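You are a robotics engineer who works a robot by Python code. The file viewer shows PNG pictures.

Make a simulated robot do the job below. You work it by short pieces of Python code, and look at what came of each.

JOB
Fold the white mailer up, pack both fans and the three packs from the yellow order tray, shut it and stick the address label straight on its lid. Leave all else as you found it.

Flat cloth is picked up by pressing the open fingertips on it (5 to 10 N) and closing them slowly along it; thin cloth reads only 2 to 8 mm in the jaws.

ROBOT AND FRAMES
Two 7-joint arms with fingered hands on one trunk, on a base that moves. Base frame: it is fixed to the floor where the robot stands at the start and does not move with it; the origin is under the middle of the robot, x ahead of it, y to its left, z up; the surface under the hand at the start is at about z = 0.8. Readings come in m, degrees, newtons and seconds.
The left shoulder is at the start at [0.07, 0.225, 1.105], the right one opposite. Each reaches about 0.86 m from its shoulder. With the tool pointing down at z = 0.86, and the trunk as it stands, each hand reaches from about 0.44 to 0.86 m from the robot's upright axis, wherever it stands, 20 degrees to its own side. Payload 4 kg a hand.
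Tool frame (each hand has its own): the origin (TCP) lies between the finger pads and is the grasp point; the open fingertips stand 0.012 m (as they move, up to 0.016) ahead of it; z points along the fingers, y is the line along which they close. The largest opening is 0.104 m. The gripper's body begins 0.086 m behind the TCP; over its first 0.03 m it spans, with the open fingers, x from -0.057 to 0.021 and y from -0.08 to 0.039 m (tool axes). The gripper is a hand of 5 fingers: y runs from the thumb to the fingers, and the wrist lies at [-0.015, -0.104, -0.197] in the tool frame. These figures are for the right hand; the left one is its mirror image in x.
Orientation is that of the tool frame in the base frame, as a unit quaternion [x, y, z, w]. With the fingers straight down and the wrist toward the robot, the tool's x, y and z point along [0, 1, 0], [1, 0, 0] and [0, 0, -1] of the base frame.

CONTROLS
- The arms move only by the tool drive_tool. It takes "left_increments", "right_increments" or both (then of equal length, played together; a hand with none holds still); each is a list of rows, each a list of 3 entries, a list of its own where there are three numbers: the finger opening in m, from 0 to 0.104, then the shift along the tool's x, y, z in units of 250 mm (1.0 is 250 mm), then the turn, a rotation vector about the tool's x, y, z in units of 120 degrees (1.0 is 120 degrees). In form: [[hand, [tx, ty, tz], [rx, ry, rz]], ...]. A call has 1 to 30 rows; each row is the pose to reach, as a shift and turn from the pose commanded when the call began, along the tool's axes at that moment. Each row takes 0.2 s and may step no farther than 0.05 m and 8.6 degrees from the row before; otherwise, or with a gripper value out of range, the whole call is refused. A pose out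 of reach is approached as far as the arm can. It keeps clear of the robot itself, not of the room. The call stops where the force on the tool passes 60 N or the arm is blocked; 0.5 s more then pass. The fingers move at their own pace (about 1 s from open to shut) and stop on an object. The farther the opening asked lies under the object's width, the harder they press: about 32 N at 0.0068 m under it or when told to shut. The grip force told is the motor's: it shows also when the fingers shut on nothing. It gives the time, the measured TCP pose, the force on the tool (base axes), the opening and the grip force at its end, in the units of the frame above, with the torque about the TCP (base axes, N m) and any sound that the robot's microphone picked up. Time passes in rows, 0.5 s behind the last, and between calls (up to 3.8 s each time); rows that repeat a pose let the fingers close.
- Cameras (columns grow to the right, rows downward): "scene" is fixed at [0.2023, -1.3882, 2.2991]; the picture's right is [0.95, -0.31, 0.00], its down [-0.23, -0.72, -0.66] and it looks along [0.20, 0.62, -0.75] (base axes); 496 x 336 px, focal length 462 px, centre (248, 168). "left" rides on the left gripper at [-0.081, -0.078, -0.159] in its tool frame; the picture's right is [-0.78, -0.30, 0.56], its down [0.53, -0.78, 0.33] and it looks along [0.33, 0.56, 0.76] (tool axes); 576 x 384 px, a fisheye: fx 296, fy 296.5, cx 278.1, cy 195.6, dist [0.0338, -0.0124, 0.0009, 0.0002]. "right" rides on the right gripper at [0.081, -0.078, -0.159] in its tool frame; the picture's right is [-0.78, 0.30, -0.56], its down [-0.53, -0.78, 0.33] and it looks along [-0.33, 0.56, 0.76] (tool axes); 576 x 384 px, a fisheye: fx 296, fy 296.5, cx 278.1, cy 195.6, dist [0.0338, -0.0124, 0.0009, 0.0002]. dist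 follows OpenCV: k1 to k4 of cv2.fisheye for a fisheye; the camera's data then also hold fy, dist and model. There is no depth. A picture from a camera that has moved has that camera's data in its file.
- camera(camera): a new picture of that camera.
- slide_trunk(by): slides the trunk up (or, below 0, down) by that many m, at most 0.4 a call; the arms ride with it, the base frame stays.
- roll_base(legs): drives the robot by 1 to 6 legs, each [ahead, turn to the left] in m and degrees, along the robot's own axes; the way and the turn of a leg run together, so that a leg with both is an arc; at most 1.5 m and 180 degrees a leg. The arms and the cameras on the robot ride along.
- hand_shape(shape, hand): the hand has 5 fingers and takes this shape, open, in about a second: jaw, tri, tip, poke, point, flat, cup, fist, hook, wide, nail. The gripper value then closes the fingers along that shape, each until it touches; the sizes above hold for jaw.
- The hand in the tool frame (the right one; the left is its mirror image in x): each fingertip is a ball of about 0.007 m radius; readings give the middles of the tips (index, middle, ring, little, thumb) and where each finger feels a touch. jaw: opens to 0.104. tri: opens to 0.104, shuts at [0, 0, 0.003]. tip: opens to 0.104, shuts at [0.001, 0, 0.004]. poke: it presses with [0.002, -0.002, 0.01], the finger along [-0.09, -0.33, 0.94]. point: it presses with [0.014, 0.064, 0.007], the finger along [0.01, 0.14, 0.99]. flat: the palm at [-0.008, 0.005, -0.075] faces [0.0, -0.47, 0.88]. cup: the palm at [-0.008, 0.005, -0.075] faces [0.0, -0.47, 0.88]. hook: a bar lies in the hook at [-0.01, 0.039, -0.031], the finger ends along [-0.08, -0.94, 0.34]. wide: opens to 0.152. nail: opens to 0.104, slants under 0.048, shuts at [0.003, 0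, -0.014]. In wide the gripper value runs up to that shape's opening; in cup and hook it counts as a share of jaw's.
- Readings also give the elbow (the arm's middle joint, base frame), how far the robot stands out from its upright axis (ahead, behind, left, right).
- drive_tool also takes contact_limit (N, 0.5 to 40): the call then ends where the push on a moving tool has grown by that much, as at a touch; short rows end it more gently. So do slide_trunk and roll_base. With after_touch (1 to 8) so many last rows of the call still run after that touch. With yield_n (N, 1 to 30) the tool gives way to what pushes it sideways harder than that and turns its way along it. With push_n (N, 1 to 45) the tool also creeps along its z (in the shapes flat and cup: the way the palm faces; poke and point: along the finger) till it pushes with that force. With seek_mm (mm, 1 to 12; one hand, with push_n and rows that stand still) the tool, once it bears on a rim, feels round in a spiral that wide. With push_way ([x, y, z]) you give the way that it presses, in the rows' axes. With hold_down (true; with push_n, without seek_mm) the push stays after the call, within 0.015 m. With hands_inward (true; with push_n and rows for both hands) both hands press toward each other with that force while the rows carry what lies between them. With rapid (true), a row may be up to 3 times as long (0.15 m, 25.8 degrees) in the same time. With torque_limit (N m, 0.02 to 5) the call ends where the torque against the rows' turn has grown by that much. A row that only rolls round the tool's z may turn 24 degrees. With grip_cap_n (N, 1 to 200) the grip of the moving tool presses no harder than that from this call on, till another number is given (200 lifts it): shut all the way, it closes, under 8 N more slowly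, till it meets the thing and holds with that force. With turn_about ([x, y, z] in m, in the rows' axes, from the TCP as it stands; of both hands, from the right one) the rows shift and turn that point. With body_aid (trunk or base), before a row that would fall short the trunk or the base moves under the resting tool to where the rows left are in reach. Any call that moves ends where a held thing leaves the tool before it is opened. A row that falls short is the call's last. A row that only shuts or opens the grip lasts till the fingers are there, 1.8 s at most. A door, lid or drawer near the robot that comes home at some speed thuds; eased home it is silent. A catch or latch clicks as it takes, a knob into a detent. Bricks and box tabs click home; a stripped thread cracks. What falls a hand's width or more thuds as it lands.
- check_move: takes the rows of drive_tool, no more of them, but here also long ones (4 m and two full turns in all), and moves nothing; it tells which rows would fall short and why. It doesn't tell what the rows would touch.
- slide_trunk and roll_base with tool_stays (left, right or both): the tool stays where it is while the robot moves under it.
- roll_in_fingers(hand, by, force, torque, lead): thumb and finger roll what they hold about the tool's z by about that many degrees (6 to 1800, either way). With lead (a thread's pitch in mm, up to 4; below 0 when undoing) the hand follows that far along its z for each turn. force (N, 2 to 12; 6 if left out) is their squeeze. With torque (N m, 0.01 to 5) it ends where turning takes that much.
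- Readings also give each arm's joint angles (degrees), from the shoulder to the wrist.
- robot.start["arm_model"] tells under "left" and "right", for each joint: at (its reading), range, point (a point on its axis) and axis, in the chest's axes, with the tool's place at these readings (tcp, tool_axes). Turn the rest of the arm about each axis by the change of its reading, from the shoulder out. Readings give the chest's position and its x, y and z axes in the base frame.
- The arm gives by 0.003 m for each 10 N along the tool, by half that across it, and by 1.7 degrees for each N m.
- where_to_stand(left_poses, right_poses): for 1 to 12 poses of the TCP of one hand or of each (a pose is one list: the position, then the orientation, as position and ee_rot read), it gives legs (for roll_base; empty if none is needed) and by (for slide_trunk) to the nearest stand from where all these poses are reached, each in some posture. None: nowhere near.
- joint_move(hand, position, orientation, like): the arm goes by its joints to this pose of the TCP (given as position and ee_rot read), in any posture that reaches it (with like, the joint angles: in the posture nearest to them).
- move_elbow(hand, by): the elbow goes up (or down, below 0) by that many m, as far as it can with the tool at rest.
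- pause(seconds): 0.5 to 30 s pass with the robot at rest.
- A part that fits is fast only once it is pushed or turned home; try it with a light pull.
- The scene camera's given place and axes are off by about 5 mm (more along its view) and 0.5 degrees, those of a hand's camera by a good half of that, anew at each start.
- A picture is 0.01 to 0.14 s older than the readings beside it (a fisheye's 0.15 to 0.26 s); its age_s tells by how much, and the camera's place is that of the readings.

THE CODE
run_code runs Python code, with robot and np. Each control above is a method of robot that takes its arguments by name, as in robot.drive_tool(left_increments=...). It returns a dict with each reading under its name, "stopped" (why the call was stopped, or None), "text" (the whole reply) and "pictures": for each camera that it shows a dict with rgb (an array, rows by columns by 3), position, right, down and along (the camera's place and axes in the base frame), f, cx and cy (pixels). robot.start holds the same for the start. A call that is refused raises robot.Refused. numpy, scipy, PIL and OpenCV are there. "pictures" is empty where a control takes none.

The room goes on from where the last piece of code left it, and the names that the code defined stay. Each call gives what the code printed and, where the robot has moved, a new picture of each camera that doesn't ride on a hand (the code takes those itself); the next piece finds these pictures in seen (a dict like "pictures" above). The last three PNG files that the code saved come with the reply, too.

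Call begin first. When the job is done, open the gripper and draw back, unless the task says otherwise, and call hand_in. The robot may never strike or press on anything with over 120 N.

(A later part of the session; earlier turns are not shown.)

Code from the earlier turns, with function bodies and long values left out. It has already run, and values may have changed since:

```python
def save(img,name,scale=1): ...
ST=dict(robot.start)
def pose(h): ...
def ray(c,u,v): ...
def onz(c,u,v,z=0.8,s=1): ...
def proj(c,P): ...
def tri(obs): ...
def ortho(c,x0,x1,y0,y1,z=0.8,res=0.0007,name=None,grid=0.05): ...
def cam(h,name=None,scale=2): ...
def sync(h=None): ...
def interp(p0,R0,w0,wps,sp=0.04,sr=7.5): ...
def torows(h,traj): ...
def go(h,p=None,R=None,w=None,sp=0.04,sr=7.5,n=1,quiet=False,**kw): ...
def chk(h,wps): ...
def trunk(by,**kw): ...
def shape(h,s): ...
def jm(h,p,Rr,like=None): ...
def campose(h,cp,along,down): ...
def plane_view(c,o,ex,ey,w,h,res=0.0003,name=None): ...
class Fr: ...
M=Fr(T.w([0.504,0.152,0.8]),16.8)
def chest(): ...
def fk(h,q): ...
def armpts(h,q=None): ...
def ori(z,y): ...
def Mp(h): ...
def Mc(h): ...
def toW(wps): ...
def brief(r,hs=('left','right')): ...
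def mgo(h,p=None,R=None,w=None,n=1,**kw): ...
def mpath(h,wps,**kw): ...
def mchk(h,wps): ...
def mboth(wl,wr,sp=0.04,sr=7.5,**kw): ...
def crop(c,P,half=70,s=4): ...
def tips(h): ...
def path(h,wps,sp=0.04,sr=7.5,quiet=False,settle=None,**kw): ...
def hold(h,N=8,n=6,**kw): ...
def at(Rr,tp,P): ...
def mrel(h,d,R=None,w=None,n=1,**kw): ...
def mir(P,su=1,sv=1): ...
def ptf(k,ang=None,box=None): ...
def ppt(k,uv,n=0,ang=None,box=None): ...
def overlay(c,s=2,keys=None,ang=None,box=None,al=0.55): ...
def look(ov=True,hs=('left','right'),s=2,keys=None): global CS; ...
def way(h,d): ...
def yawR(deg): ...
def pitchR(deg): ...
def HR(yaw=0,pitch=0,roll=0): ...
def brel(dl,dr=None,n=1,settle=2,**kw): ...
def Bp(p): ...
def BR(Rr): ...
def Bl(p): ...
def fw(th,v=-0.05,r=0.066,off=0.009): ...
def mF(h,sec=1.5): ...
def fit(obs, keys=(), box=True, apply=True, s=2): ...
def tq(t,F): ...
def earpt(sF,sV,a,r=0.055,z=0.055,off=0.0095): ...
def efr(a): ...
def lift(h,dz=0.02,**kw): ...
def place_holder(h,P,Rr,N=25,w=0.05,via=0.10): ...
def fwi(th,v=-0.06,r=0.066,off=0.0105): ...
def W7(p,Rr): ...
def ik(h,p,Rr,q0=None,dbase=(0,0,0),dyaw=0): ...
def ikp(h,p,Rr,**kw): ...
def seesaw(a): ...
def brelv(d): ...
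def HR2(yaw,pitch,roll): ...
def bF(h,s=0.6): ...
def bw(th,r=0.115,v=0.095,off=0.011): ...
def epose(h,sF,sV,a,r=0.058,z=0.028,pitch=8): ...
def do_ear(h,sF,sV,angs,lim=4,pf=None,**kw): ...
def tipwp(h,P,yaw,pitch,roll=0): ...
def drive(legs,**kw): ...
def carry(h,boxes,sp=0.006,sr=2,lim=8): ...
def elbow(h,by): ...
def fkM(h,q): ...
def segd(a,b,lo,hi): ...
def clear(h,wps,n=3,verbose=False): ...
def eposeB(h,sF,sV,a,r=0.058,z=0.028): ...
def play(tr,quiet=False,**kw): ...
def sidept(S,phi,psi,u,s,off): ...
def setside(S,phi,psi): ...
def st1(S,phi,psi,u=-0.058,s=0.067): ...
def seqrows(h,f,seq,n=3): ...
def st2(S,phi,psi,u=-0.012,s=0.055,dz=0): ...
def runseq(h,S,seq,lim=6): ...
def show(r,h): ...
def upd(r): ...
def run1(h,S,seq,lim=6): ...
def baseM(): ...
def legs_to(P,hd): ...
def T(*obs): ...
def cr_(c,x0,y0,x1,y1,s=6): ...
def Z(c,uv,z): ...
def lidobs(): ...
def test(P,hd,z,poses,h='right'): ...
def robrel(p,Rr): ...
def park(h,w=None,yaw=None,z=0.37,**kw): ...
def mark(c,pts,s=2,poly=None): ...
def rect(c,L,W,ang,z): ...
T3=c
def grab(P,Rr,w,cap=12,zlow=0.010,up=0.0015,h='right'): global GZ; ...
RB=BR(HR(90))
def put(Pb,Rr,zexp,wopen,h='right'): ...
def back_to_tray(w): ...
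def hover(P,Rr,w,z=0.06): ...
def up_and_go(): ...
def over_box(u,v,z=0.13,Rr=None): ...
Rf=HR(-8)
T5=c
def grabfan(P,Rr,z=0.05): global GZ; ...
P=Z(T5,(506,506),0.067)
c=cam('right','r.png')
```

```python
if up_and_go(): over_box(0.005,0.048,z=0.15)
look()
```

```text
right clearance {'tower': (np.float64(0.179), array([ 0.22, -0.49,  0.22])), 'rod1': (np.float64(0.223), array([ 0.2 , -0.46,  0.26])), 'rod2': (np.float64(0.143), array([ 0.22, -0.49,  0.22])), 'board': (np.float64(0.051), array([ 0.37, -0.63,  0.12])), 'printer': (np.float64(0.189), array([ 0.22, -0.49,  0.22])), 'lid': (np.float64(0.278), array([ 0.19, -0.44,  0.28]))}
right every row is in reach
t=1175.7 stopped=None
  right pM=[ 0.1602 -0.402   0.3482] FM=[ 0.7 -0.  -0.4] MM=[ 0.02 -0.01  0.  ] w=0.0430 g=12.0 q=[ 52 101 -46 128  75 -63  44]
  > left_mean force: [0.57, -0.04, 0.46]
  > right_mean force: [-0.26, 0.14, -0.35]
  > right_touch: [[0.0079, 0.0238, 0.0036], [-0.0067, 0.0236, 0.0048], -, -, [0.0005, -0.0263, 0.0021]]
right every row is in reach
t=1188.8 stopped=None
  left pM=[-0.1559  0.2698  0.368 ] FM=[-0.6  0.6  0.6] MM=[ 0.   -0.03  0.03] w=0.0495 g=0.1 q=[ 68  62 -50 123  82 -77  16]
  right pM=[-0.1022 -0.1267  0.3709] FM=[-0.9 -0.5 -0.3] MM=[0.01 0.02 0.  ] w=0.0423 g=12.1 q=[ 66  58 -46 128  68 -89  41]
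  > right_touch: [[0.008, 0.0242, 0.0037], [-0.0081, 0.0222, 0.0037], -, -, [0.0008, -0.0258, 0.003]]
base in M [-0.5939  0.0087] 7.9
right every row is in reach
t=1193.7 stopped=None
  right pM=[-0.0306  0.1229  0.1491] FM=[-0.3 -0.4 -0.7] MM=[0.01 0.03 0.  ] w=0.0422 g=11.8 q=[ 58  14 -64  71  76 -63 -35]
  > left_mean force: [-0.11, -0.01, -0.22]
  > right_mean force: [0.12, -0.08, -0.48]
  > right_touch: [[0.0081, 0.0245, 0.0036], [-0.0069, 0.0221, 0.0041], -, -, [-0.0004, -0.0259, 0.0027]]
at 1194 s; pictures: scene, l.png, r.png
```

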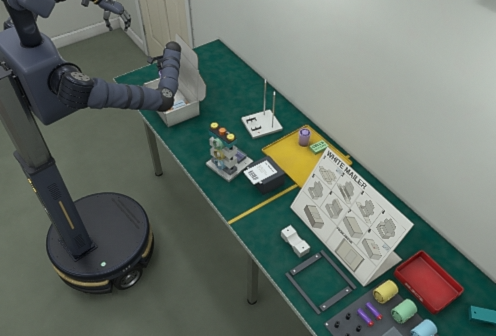

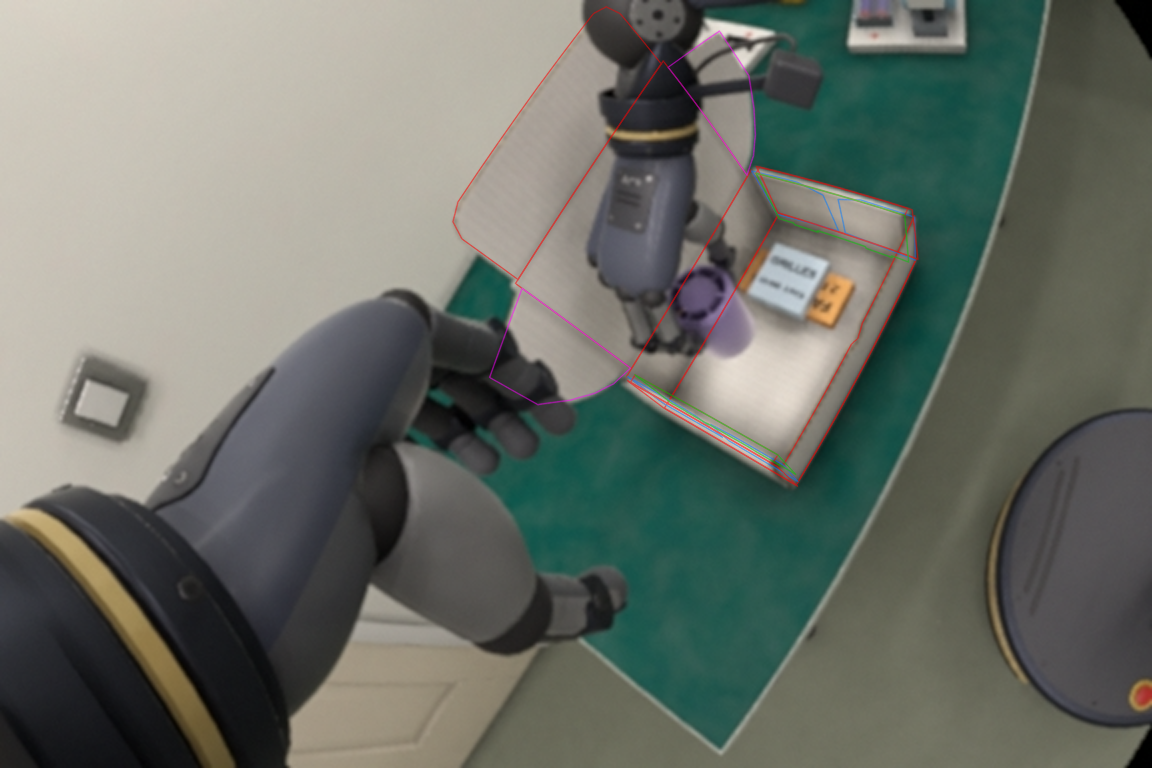

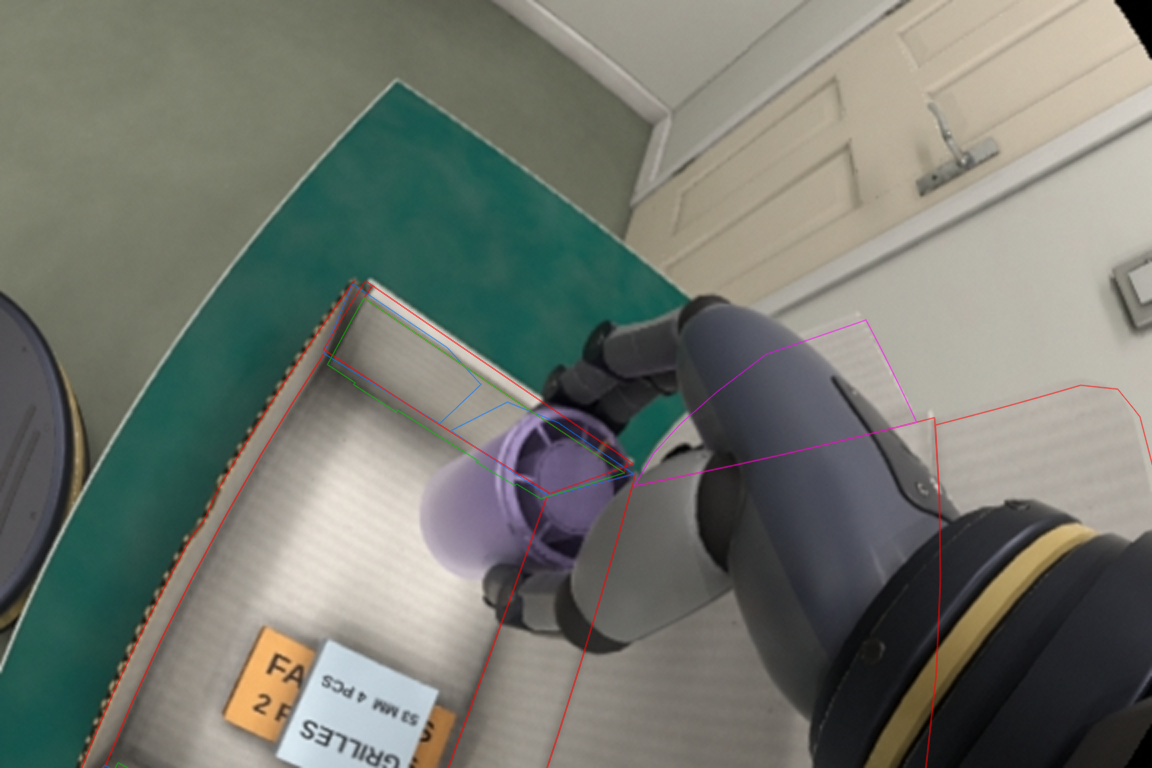

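```python
print(GZ, put((0.026,0.048),RB,GZ,0.062))
look(False)
```

```text
right every row is in reach
  dev right [ 0.001  -0.0019  0.0071] 0.3 deg
t=1200.2 stopped=stopped in row 9 (right hand): the force on the tool changed by as much as was asked; the commanded pose now lies on the row's line, as far along as the tool got
  right pM=[-0.0105  0.1208  0.0488] FM=[0.2 0.7 1. ] MM=[0.04 0.02 0.  ] w=0.0424 g=11.9 q=[ 54   7 -65  51  79 -55 -52]
  > right_touch: [[0.008, 0.0243, 0.0042], [-0.0086, 0.0236, 0.0041], -, -, [-0.0001, -0.0265, 0.0029]]
  > stopped in row 9 (right hand): the force on the tool changed by as much as was asked; the commanded pose now lies on the row's line, as far along as the tool got
down at 0.048799999999999955 expected 0.049699999999999966 [-0.23 -0.06  0.23]
0.049699999999999966 True
at 1208 s; pictures: scene, l.png, r.png
```

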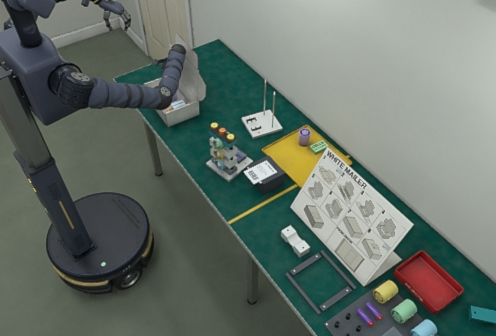

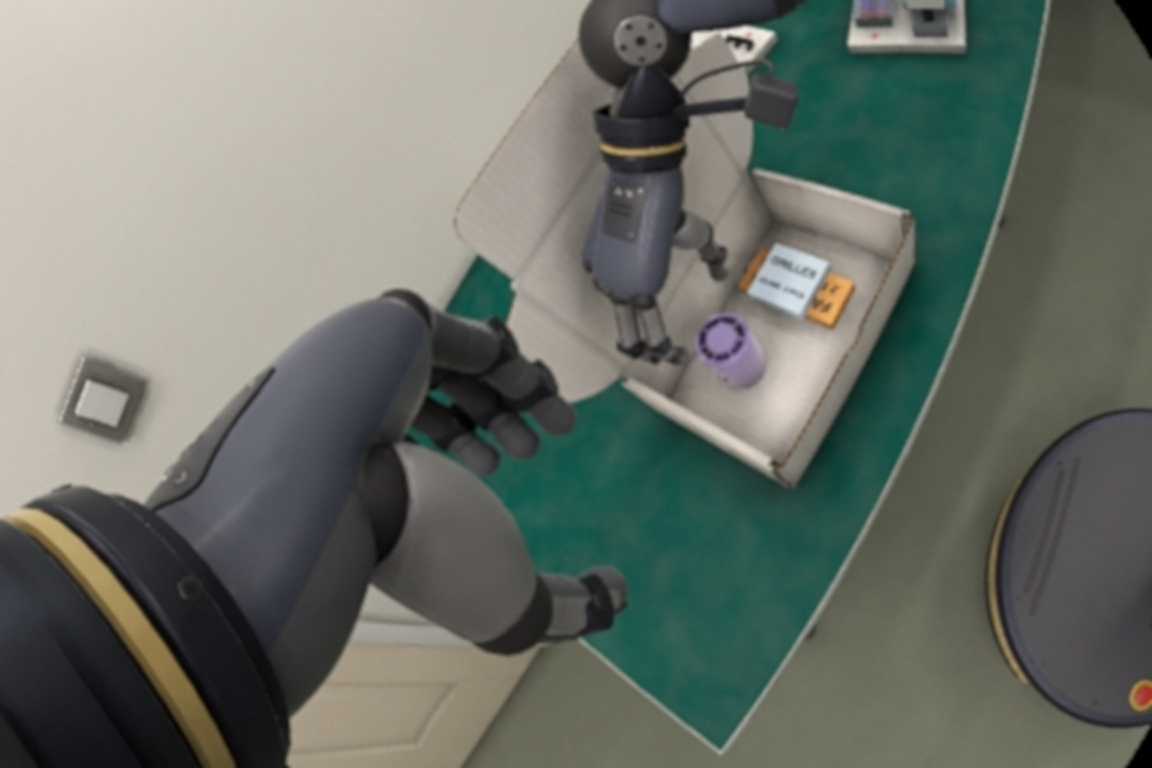

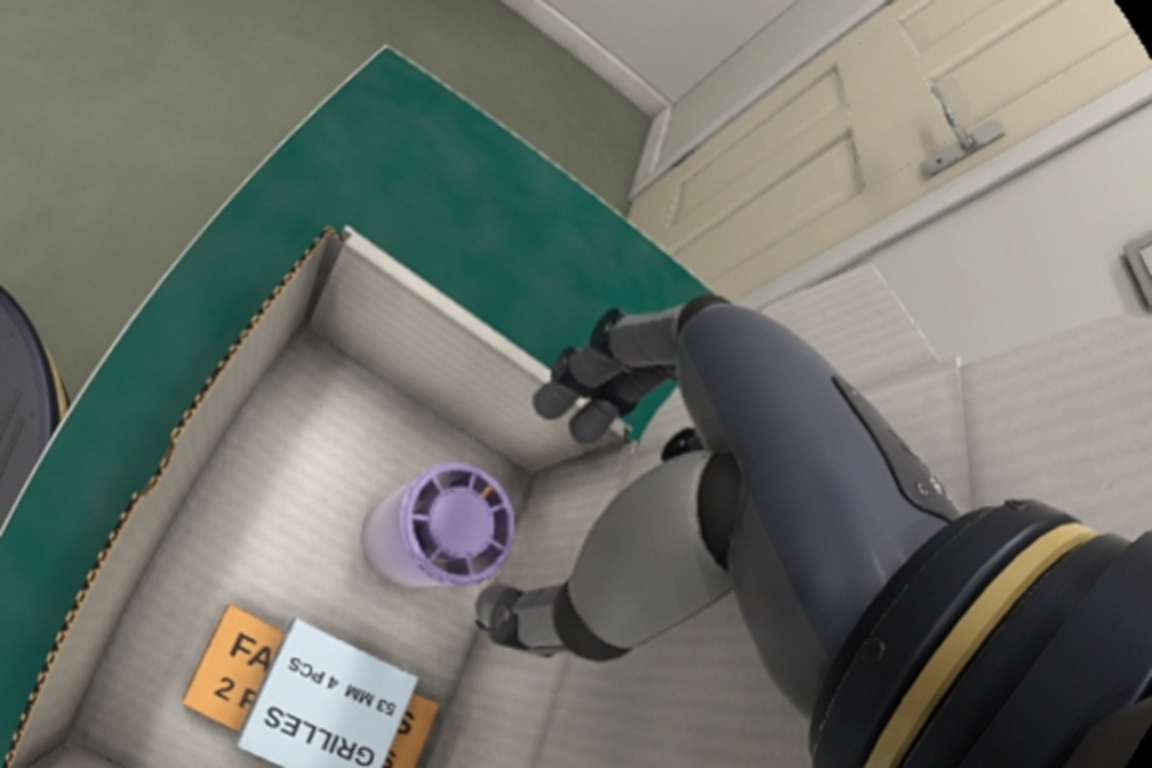

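```python
cl,cr=CS['left'],CS['right']
FANA=Bl(T((cl,(722,338)),(cr,(461,522)))[0]); print('fan in box',FANA)
back_to_tray(0.072)
Rf=HR(0)
print(hover((0.328,-0.49),Rf,0.072,z=0.10))
c=cam('right'); T6=c; save(mark(c,[[0.328,-0.49,0.067]]),'r.png')
```

```text
fan in box [0.0255 0.0477 0.0675]
right every row is in reach
t=1221.5 stopped=None
  left pM=[-0.1569  0.1529  0.3696] FM=[-0.4  0.3  0.5] MM=[ 0.04 -0.01 -0.01] w=0.0495 g=0.0 q=[ 68  62 -49 123  82 -78  16]
  right pM=[ 0.0813 -0.1692  0.3672] FM=[ 0.1  0.7 -0.6] MM=[-0.   -0.01 -0.01] w=0.0700 g=0.0 q=[ 66  58 -46 128  68 -88  40]
base in M [-0.415  -0.2888] 36.7
right clearance {'tower': (np.float64(0.174), array([ 0.33, -0.49,  0.1 ])), 'rod1': (np.float64(0.135), array([ 0.33, -0.49,  0.1 ])), 'rod2': (np.float64(0.048), array([ 0.33, -0.49,  0.1 ])), 'board': (np.float64(0.123), array([ 0.33, -0.49,  0.1 ])), 'printer': (np.float64(0.167), array([ 0.33, -0.49,  0.1 ])), 'lid': (np.float64(0.121), array([ 0.1 , -0.19,  0.36]))}
right every row is in reach
t=1227.3 stopped=None
  right pM=[ 0.3284 -0.4914  0.1009] FM=[-0.3  0.5  0.2] MM=[ 0.    0.01 -0.02] w=0.0700 g=0.0 q=[ 31  82 -59  86  47 -38  64]
  > left_mean force: [0.32, 0.03, -0.05]
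  > right_mean force: [0.15, 0.01, -0.54]
True
at 1227 s; pictures: scene, r.png
```

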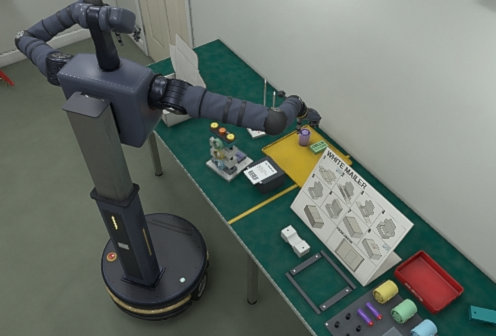

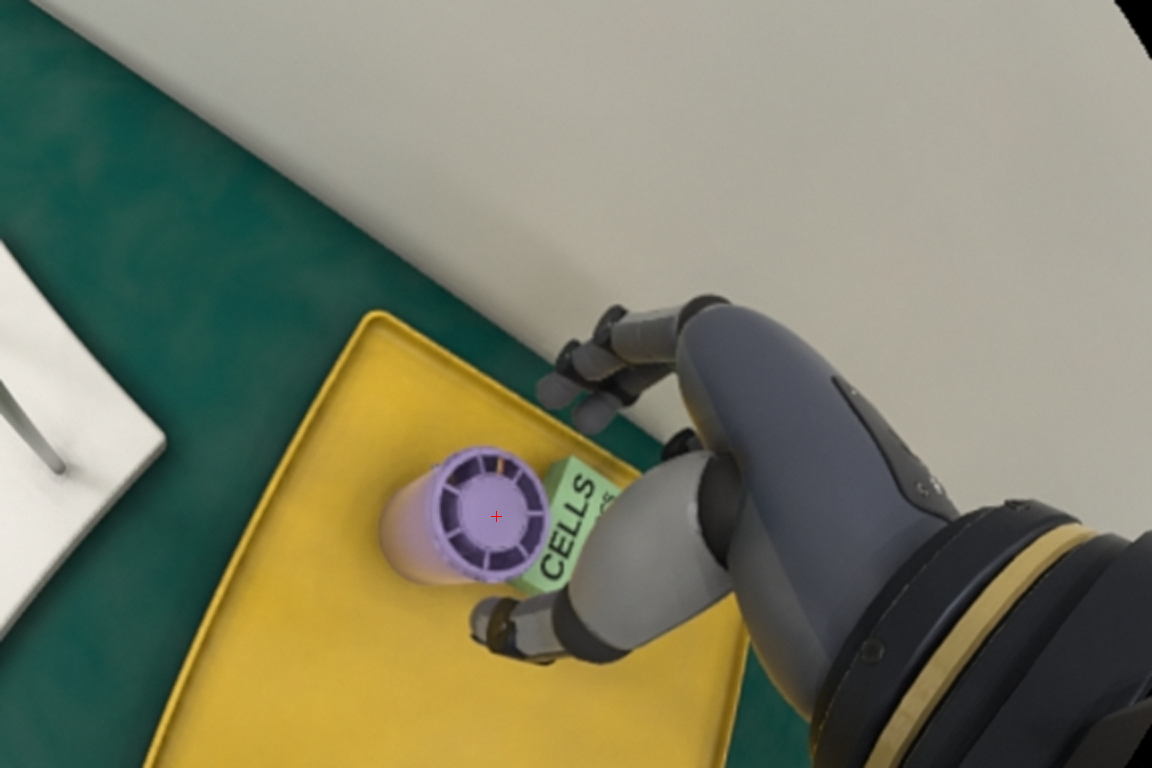

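```python
a=cr_(T6,360,420,580,600,8); b=cr_(T3,370,130,590,330,8)
save(a,'a.png'); save(b,'b.png')
cl=cam('left'); print(proj(cl,M.w([0.328,-0.49,0.04])))
save(np.hstack([crop(CS['right'],M.w(Bp([0.026,0.048,0.04])),50,7),crop(CS['left'],M.w(Bp([0.026,0.048,0.04])),50,7)]),'c.png')
```

```text
[[469.562  -28.6505]]
at 1227 s; pictures: a.png, b.png, c.png
```

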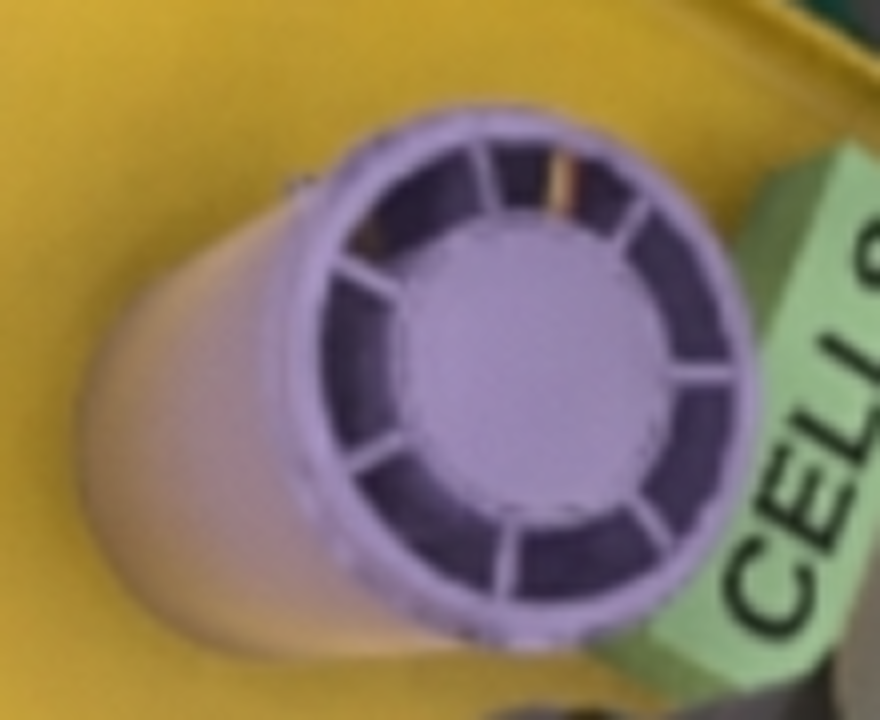

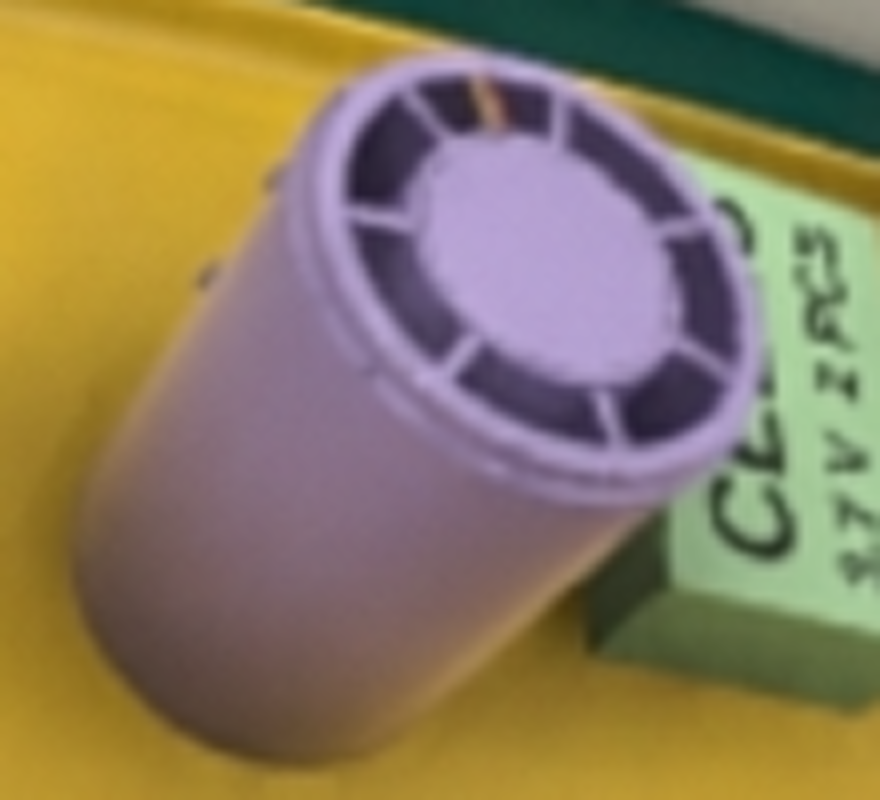

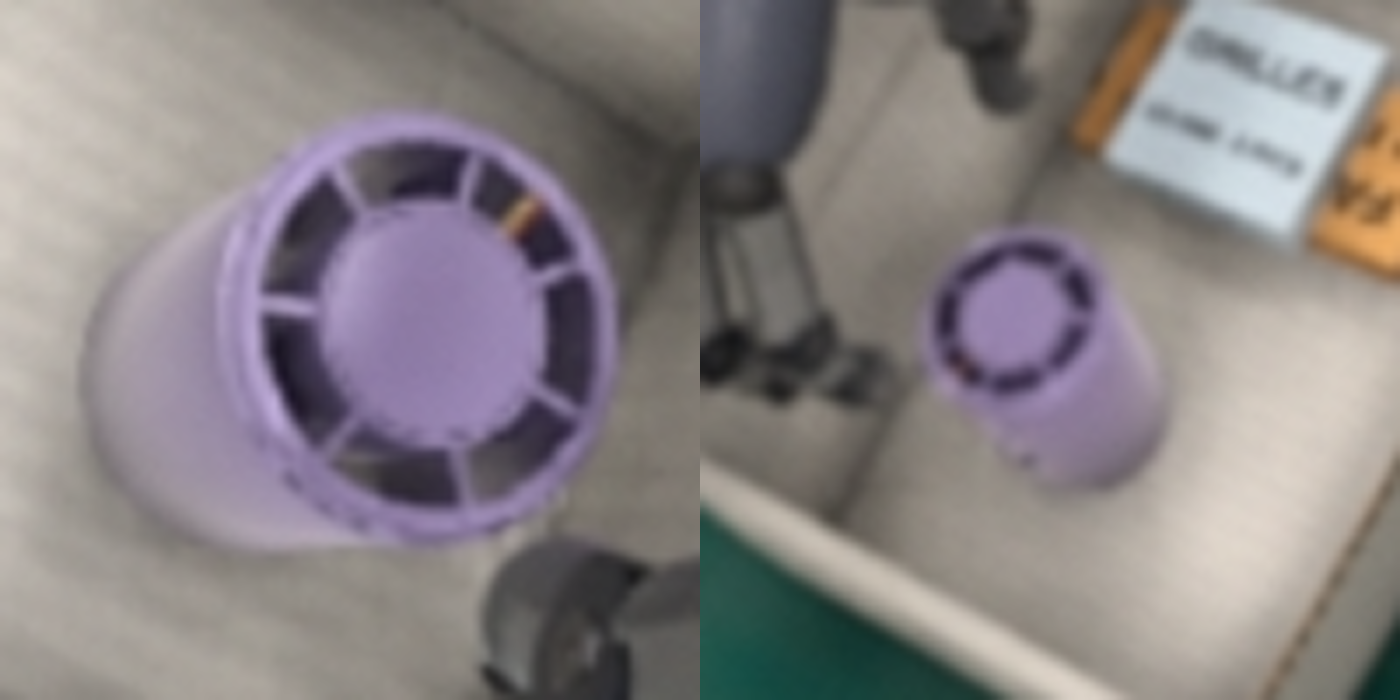

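```python
P=Z(T6,(497,511),0.067); print(P)
Rf=HR(-6)
grabfan(P,Rf)
c=cam('right','r.png')
```

```text
[ 0.3299 -0.4897  0.067 ]
right every row is in reach
w 0.0432 12.1 [[0.0082, 0.0243, 0.0039], [-0.0071, 0.0225, 0.0039], None, None, [0.0, -0.0266, 0.0028]] [0.34 0.03 0.07]
t=1235.5 stopped=None
  right pM=[ 0.33   -0.4893  0.0904] FM=[-1.1 -0.5 -0.2] MM=[ 0.    0.   -0.02] w=0.0428 g=12.1 q=[ 36  80 -64  85  43 -42  73]
  > left_mean force: [-0.19, 0.3, 0.29]
  > right_mean force: [-0.2, -0.18, 0.1]
  > right_touch: [[0.0081, 0.0247, 0.0044], [-0.007, 0.0227, 0.0042], -, -, [-0.0001, -0.0266, 0.0032]]
[-0.22 -0.01 -0.4 ]
at 1237 s; pictures: scene, r.png
```

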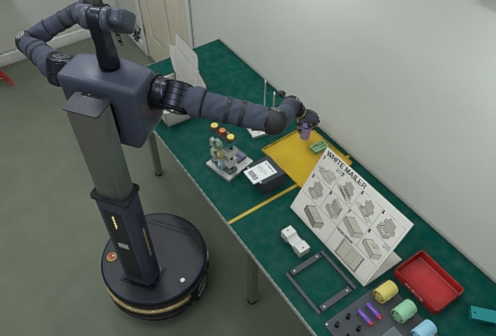

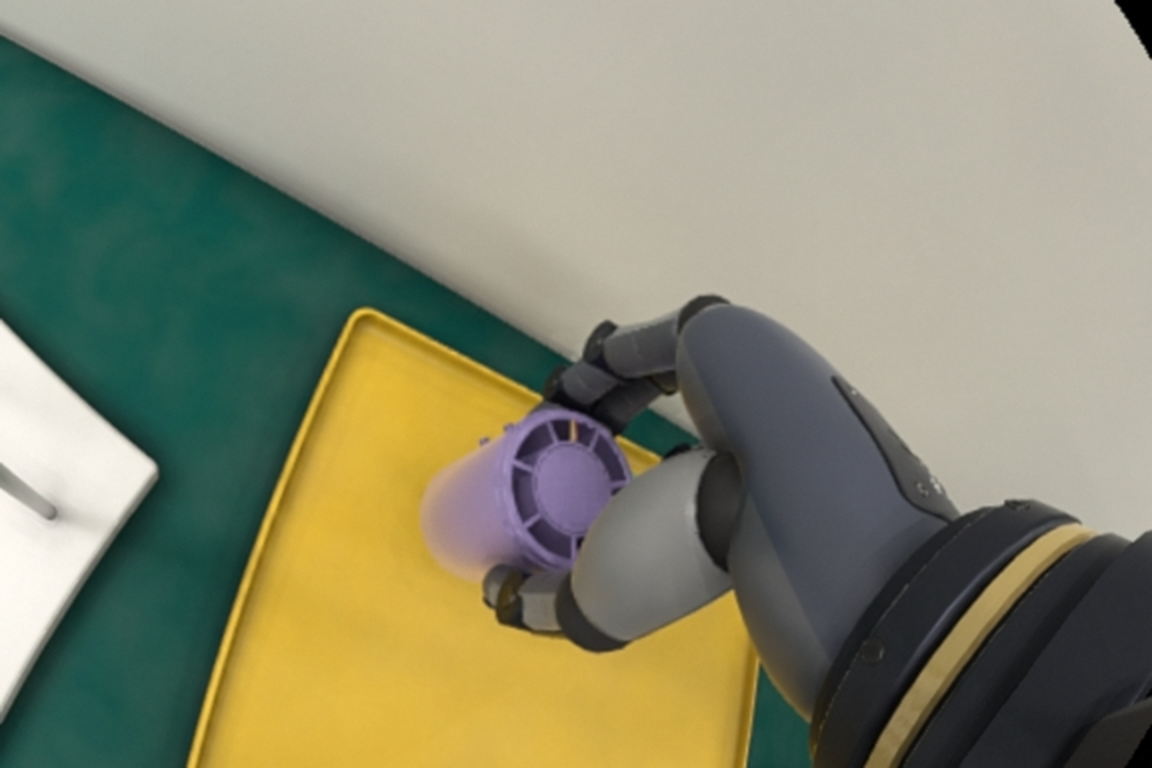

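```python
if up_and_go(): over_box(-0.027,0.051,z=0.15)
look()
```

```text
right clearance {'tower': (np.float64(0.178), array([ 0.33, -0.49,  0.12])), 'rod1': (np.float64(0.13), array([ 0.33, -0.49,  0.12])), 'rod2': (np.float64(0.048), array([ 0.33, -0.49,  0.12])), 'board': (np.float64(0.129), array([ 0.33, -0.49,  0.12])), 'printer': (np.float64(0.178), array([ 0.33, -0.49,  0.12])), 'lid': (np.float64(0.278), array([ 0.19, -0.44,  0.28]))}
right every row is in reach
t=1240.1 stopped=None
  right pM=[ 0.1599 -0.4012  0.3482] FM=[-0.1 -0.1 -0.9] MM=[ 0.03  0.02 -0.03] w=0.0427 g=12.0 q=[ 39 114 -40 131  79 -51  47]
  > left_mean force: [0.29, -0.15, 0.18]
  > right_mean force: [0.06, -0.3, -0.26]
  > right_touch: [[0.0085, 0.0247, 0.004], [-0.0072, 0.0227, 0.0031], -, -, [0.0007, -0.0274, 0.0031]]
right every row is in reach
t=1253.7 stopped=None
  left pM=[-0.1758  0.2887  0.3688] FM=[-0.7 -0.4  0. ] MM=[-0.04  0.01  0.01] w=0.0495 g=0.1 q=[ 68  62 -49 123  82 -78  16]
  right pM=[-0.1079 -0.1049  0.3709] FM=[-0.2 -0.  -0.8] MM=[-0.02 -0.02  0.  ] w=0.0423 g=12.0 q=[ 58  51 -34 128  65 -97  37]
  > right_touch: [[0.0074, 0.0243, 0.003], [-0.0072, 0.0245, 0.0038], -, -, [-0.0003, -0.0262, 0.0019]]
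base in M [-0.6058  0.0083] 9.7
right every row is in reach
t=1257.9 stopped=None
  right pM=[-0.062   0.1292  0.151 ] FM=[-0.  -0.7 -0.8] MM=[-0.01  0.01  0.01] w=0.0423 g=11.8 q=[ 52  16 -57  79  68 -68 -31]
  > left_mean force: [0.07, -0.03, -0.42]
  > right_mean force: [0.12, 0.46, -0.81]
  > right_touch: [[0.0078, 0.0239, 0.0042], [-0.007, 0.0227, 0.0039], -, -, [0.0008, -0.0263, 0.0027]]
at 1258 s; pictures: scene, l.png, r.png
```

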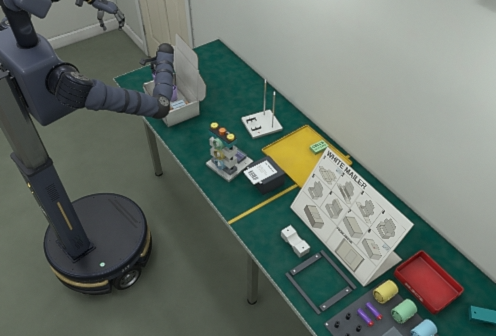

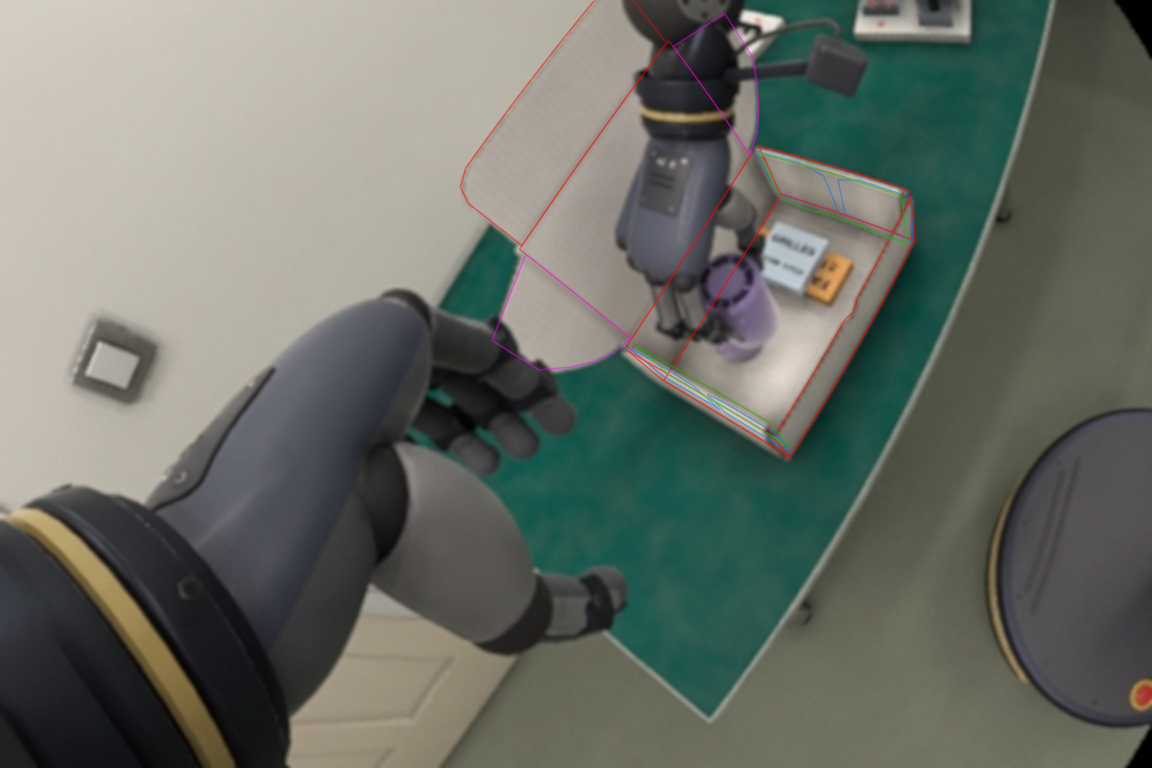

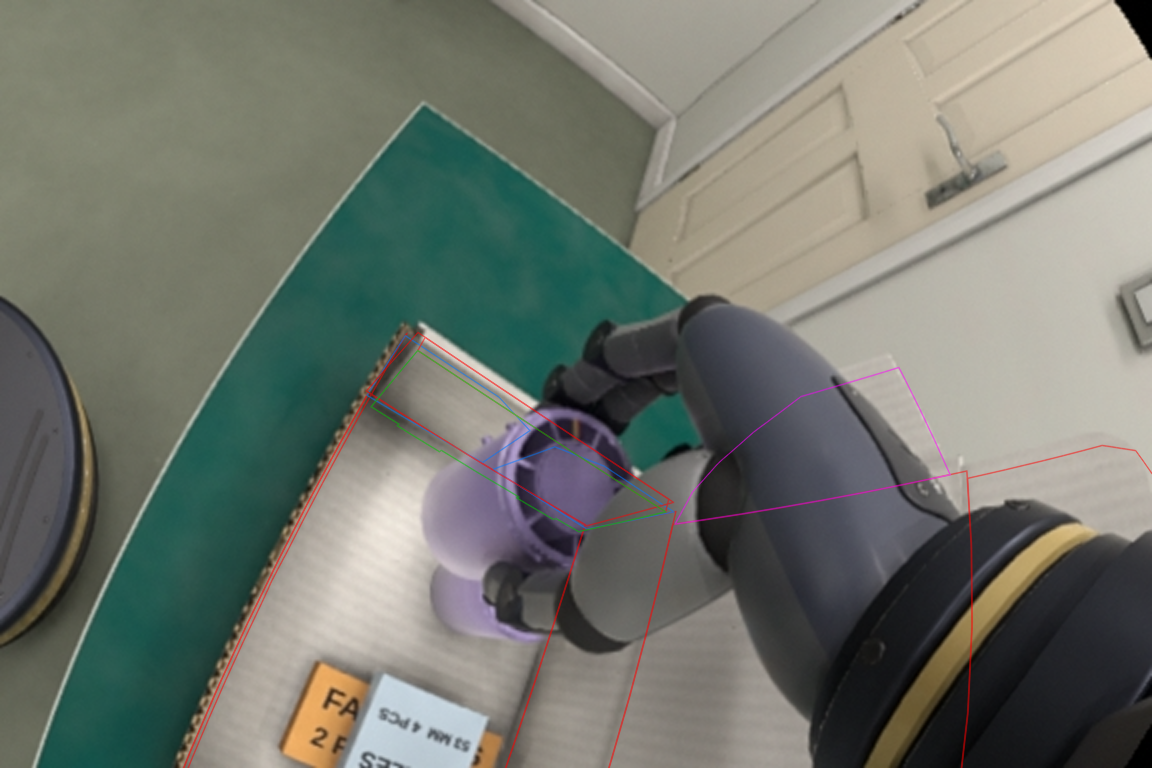

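```python
print(GZ, put((-0.027,0.052),RB,GZ,0.062))
look(False)
```

```text
right every row is in reach
  dev right [-0.0001  0.0005  0.0066] 0.4 deg
t=1264.2 stopped=stopped in row 10 (right hand): the force on the tool changed by as much as was asked; the commanded pose now lies on the row's line, as far along as the tool got
  right pM=[-0.0637  0.1299  0.0486] FM=[ 0.9 -0.5  1.1] MM=[ 0.05 -0.   -0.01] w=0.0423 g=11.7 q=[ 46  12 -59  67  67 -58 -41]
  > right_touch: [[0.0077, 0.0236, 0.004], [-0.007, 0.0226, 0.003], -, -, [0.0, -0.0262, 0.0026]]
  > stopped in row 10 (right hand): the force on the tool changed by as much as was asked; the commanded pose now lies on the row's line, as far along as the tool got
down at 0.04859999999999998 expected 0.04999999999999993 [-0.07  0.43  0.77]
0.04999999999999993 True
at 1272 s; pictures: scene, l.png, r.png
```

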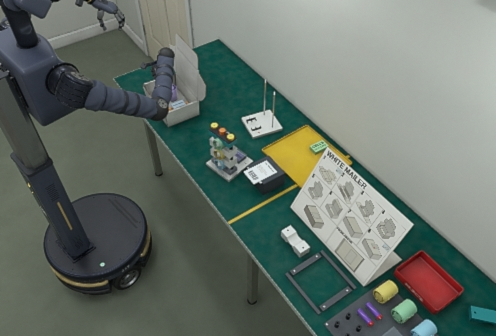

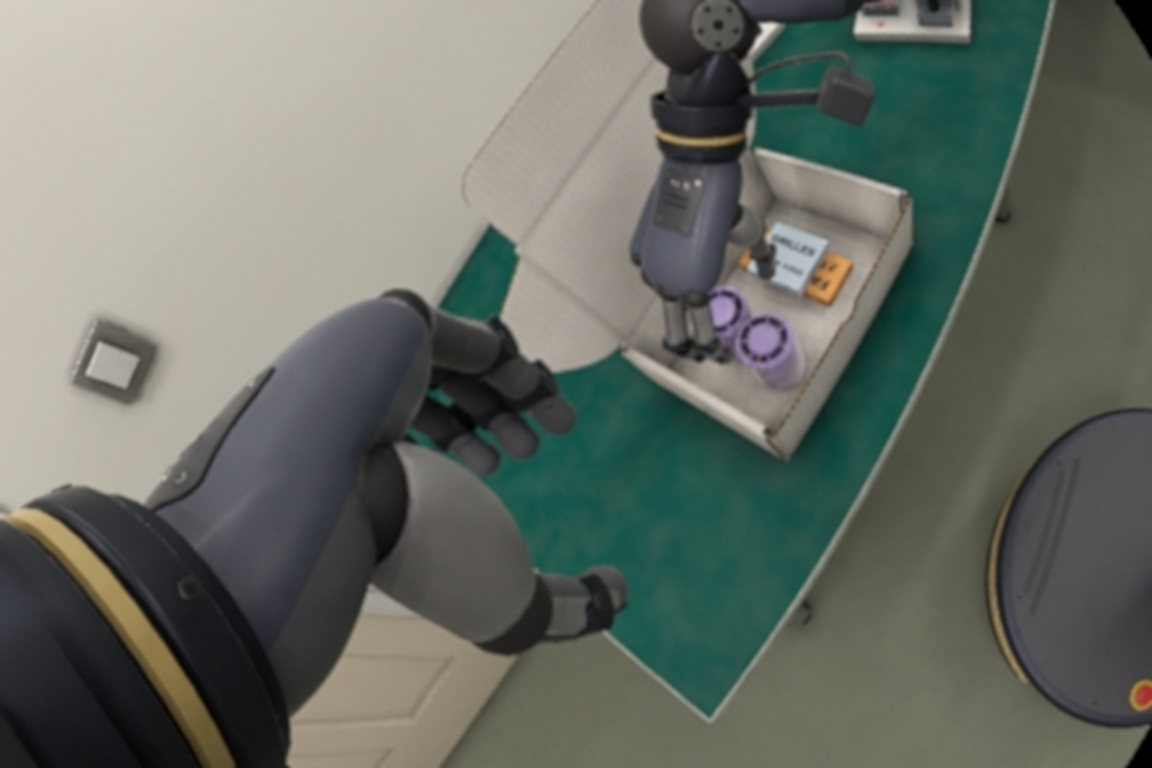

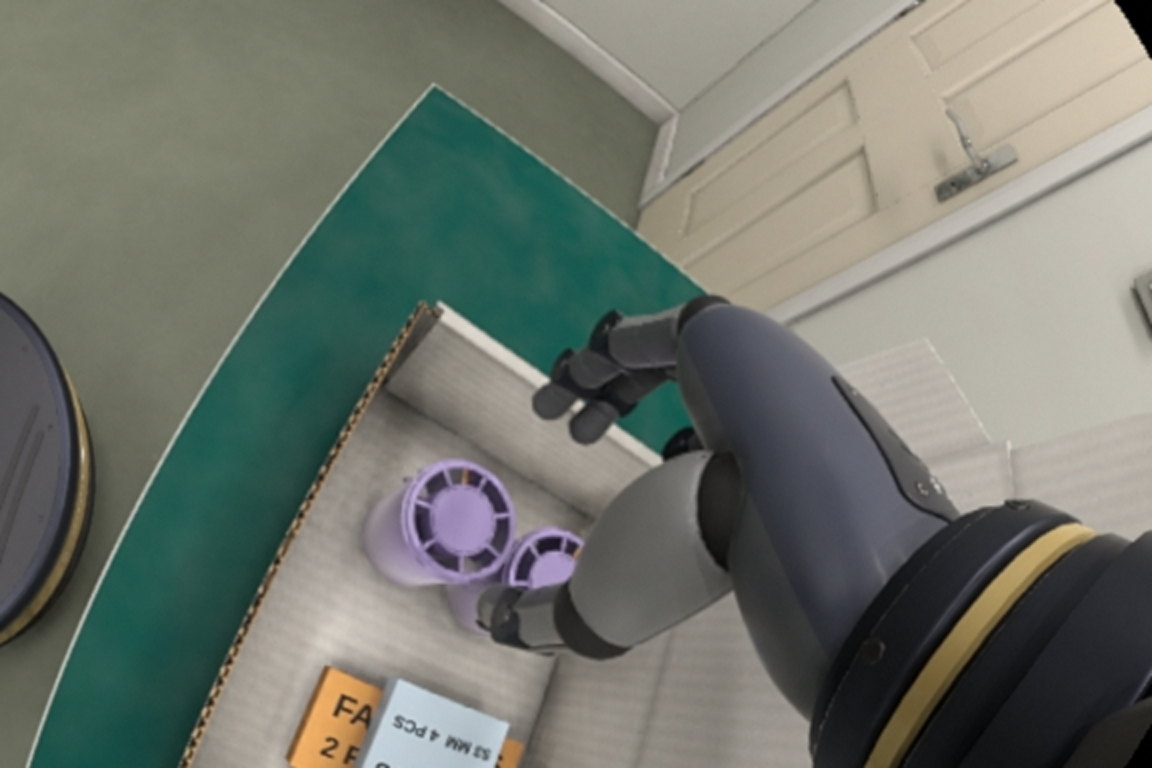

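```python
back_to_tray(0.088)
Rg=HR(-3)
print(hover((0.358,-0.556),Rg,0.088,z=0.065))
c=cam('right'); T7=c; save(mark(c,rect((0.359,-0.556),0.071,0.042,-3,0.022)),'r.png')
print(tips('right'))
```

```text
right every row is in reach
t=1285.8 stopped=None
  left pM=[-0.1414  0.1538  0.3694] FM=[ 0.1  0.2 -0.1] MM=[ 0.   -0.02  0.03] w=0.0495 g=0.1 q=[ 68  62 -49 123  82 -78  16]
  right pM=[ 0.0885 -0.1814  0.3677] FM=[-0.  -0.4 -0.4] MM=[ 0.01 -0.01 -0.04] w=0.0890 g=0.2 q=[ 55  51 -32 128  64 -97  36]
base in M [-0.4136 -0.278 ] 34.4
right clearance {'tower': (np.float64(0.148), array([ 0.1 , -0.21,  0.37])), 'rod1': (np.float64(0.192), array([ 0.36, -0.56,  0.06])), 'rod2': (np.float64(0.103), array([ 0.36, -0.56,  0.06])), 'board': (np.float64(0.081), array([ 0.36, -0.56,  0.06])), 'printer': (np.float64(0.161), array([ 0.36, -0.56,  0.06])), 'lid': (np.float64(0.13), array([ 0.1 , -0.21,  0.37]))}
right every row is in reach
t=1292.9 stopped=None
  right pM=[ 0.3564 -0.5557  0.0656] FM=[-0.8 -0.1  0.3] MM=[0.03 0.01 0.02] w=0.0890 g=0.0 q=[ 17  73 -38  69  54 -35  45]
  > left_mean force: [-0.33, 0.34, 0.07]
  > right_mean force: [0.25, 0.07, 0.2]
True
[[ 0.4078 -0.549   0.0616]
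 [ 0.4068 -0.5678  0.062 ]
 [ 0.3485 -0.5807  0.1206]
 [ 0.3468 -0.5907  0.1271]
 [ 0.3047 -0.5533  0.0641]]
at 1293 s; pictures: scene, r.png
```

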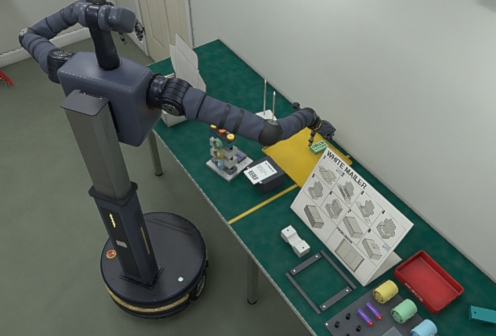

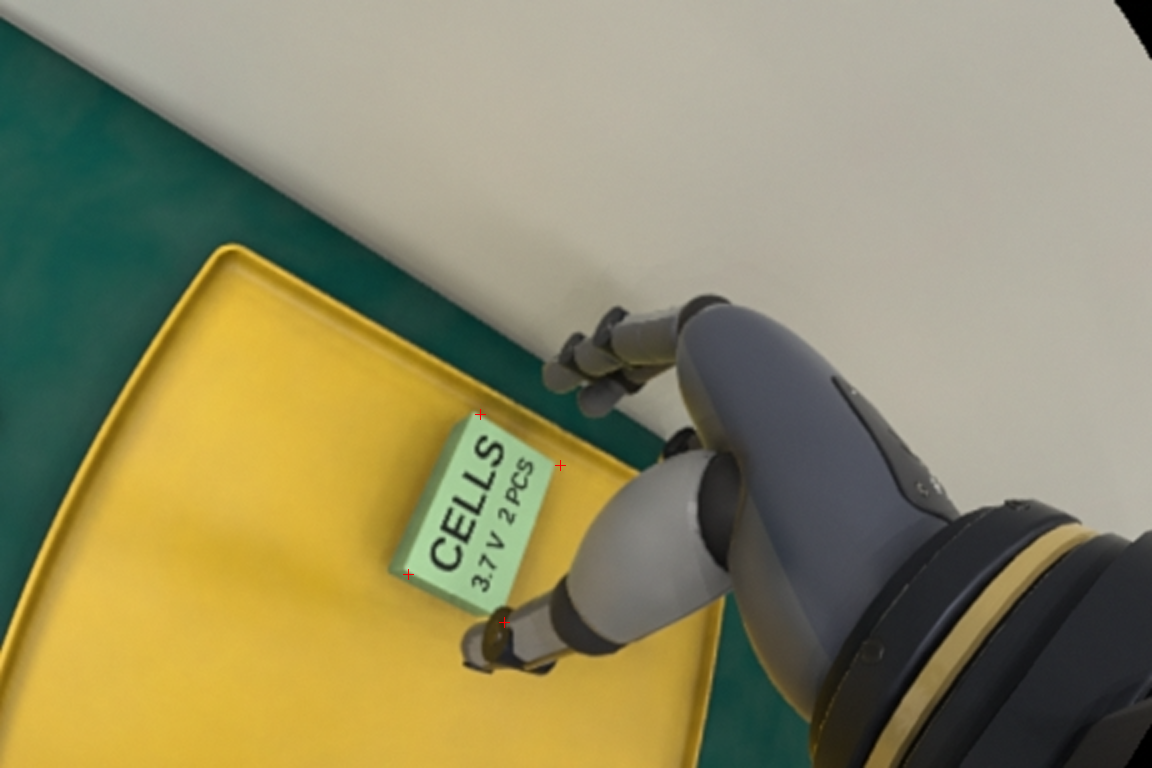

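```python
P=(0.359,-0.555); w=0.086
mpath('right',[(np.array([P[0],P[1],0.045]),Rg,w,3)],sp=0.01,quiet=True,contact_limit=4)
r=mpath('right',[(np.array([P[0],P[1],0.0165]),Rg,w)],sp=0.002,quiet=True,contact_limit=3)
z=Mp('right')[0][2]; print(z,ST['right_touch'],tips('right')[[0,1,4]])
if z<0.0235:
    mgo('right',np.array([P[0],P[1],z+0.0012]),Rg,n=2,quiet=True)
    r=mgo('right',None,None,0.0,n=7,grip_cap_n=12,quiet=True); print('w',ST['right_width'],ST['right_finger_force'],ST['right_touch'],mF('right',0.5))
    GZ=Mp('right')[0][2]
    mrel('right',[0,0,0.03],sp=0.006); print(mF('right',1.0))
c=cam('right','r.png')
```

```text
dev right [-0.0014  0.0009  0.0063] 0.2 deg
t=1297.6 stopped=stopped in row 14 (right hand): the force on the tool changed by as much as was asked; the commanded pose now lies on the row's line, as far along as the tool got
  right pM=[ 0.3579 -0.5538  0.0228] FM=[0.5 0.5 1.4] MM=[-0.   -0.01  0.  ] w=0.0870 g=0.1 q=[ 18  67 -39  61  52 -31  42]
  > right_touch: [[0.0129, 0.0557, 0.0096], -, -, -, -]
  > stopped in row 14 (right hand): the force on the tool changed by as much as was asked; the commanded pose now lies on the row's line, as far along as the tool got
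0.02279999999999993 [[0.0129, 0.0557, 0.0096], None, None, None, None] [[ 0.4082 -0.5476  0.0192]
 [ 0.4078 -0.565   0.0187]
 [ 0.307  -0.5508  0.0194]]
w 0.0668 11.8 [[0.0091, 0.0349, 0.0036], [-0.0076, 0.0356, 0.0038], None, None, [-0.0005, -0.0372, 0.0035]] [ 0.01 -0.27  0.38]
t=1303.9 stopped=None
  right pM=[ 0.3584 -0.556   0.0536] FM=[-0.4 -0.7 -1.9] MM=[-0.03 -0.03  0.02] w=0.0664 g=12.2 q=[ 17  71 -38  66  53 -34  43]
  > left_mean force: [0.36, 0.13, -0.37]
  > right_mean force: [0.04, 0.52, -0.9]
  > right_touch: [[0.0093, 0.035, 0.0038], [-0.009, 0.0351, 0.0044], -, -, [0.001, -0.0371, 0.0027]]
[-0.21 -0.09 -0.66]
at 1305 s; pictures: scene, r.png
```

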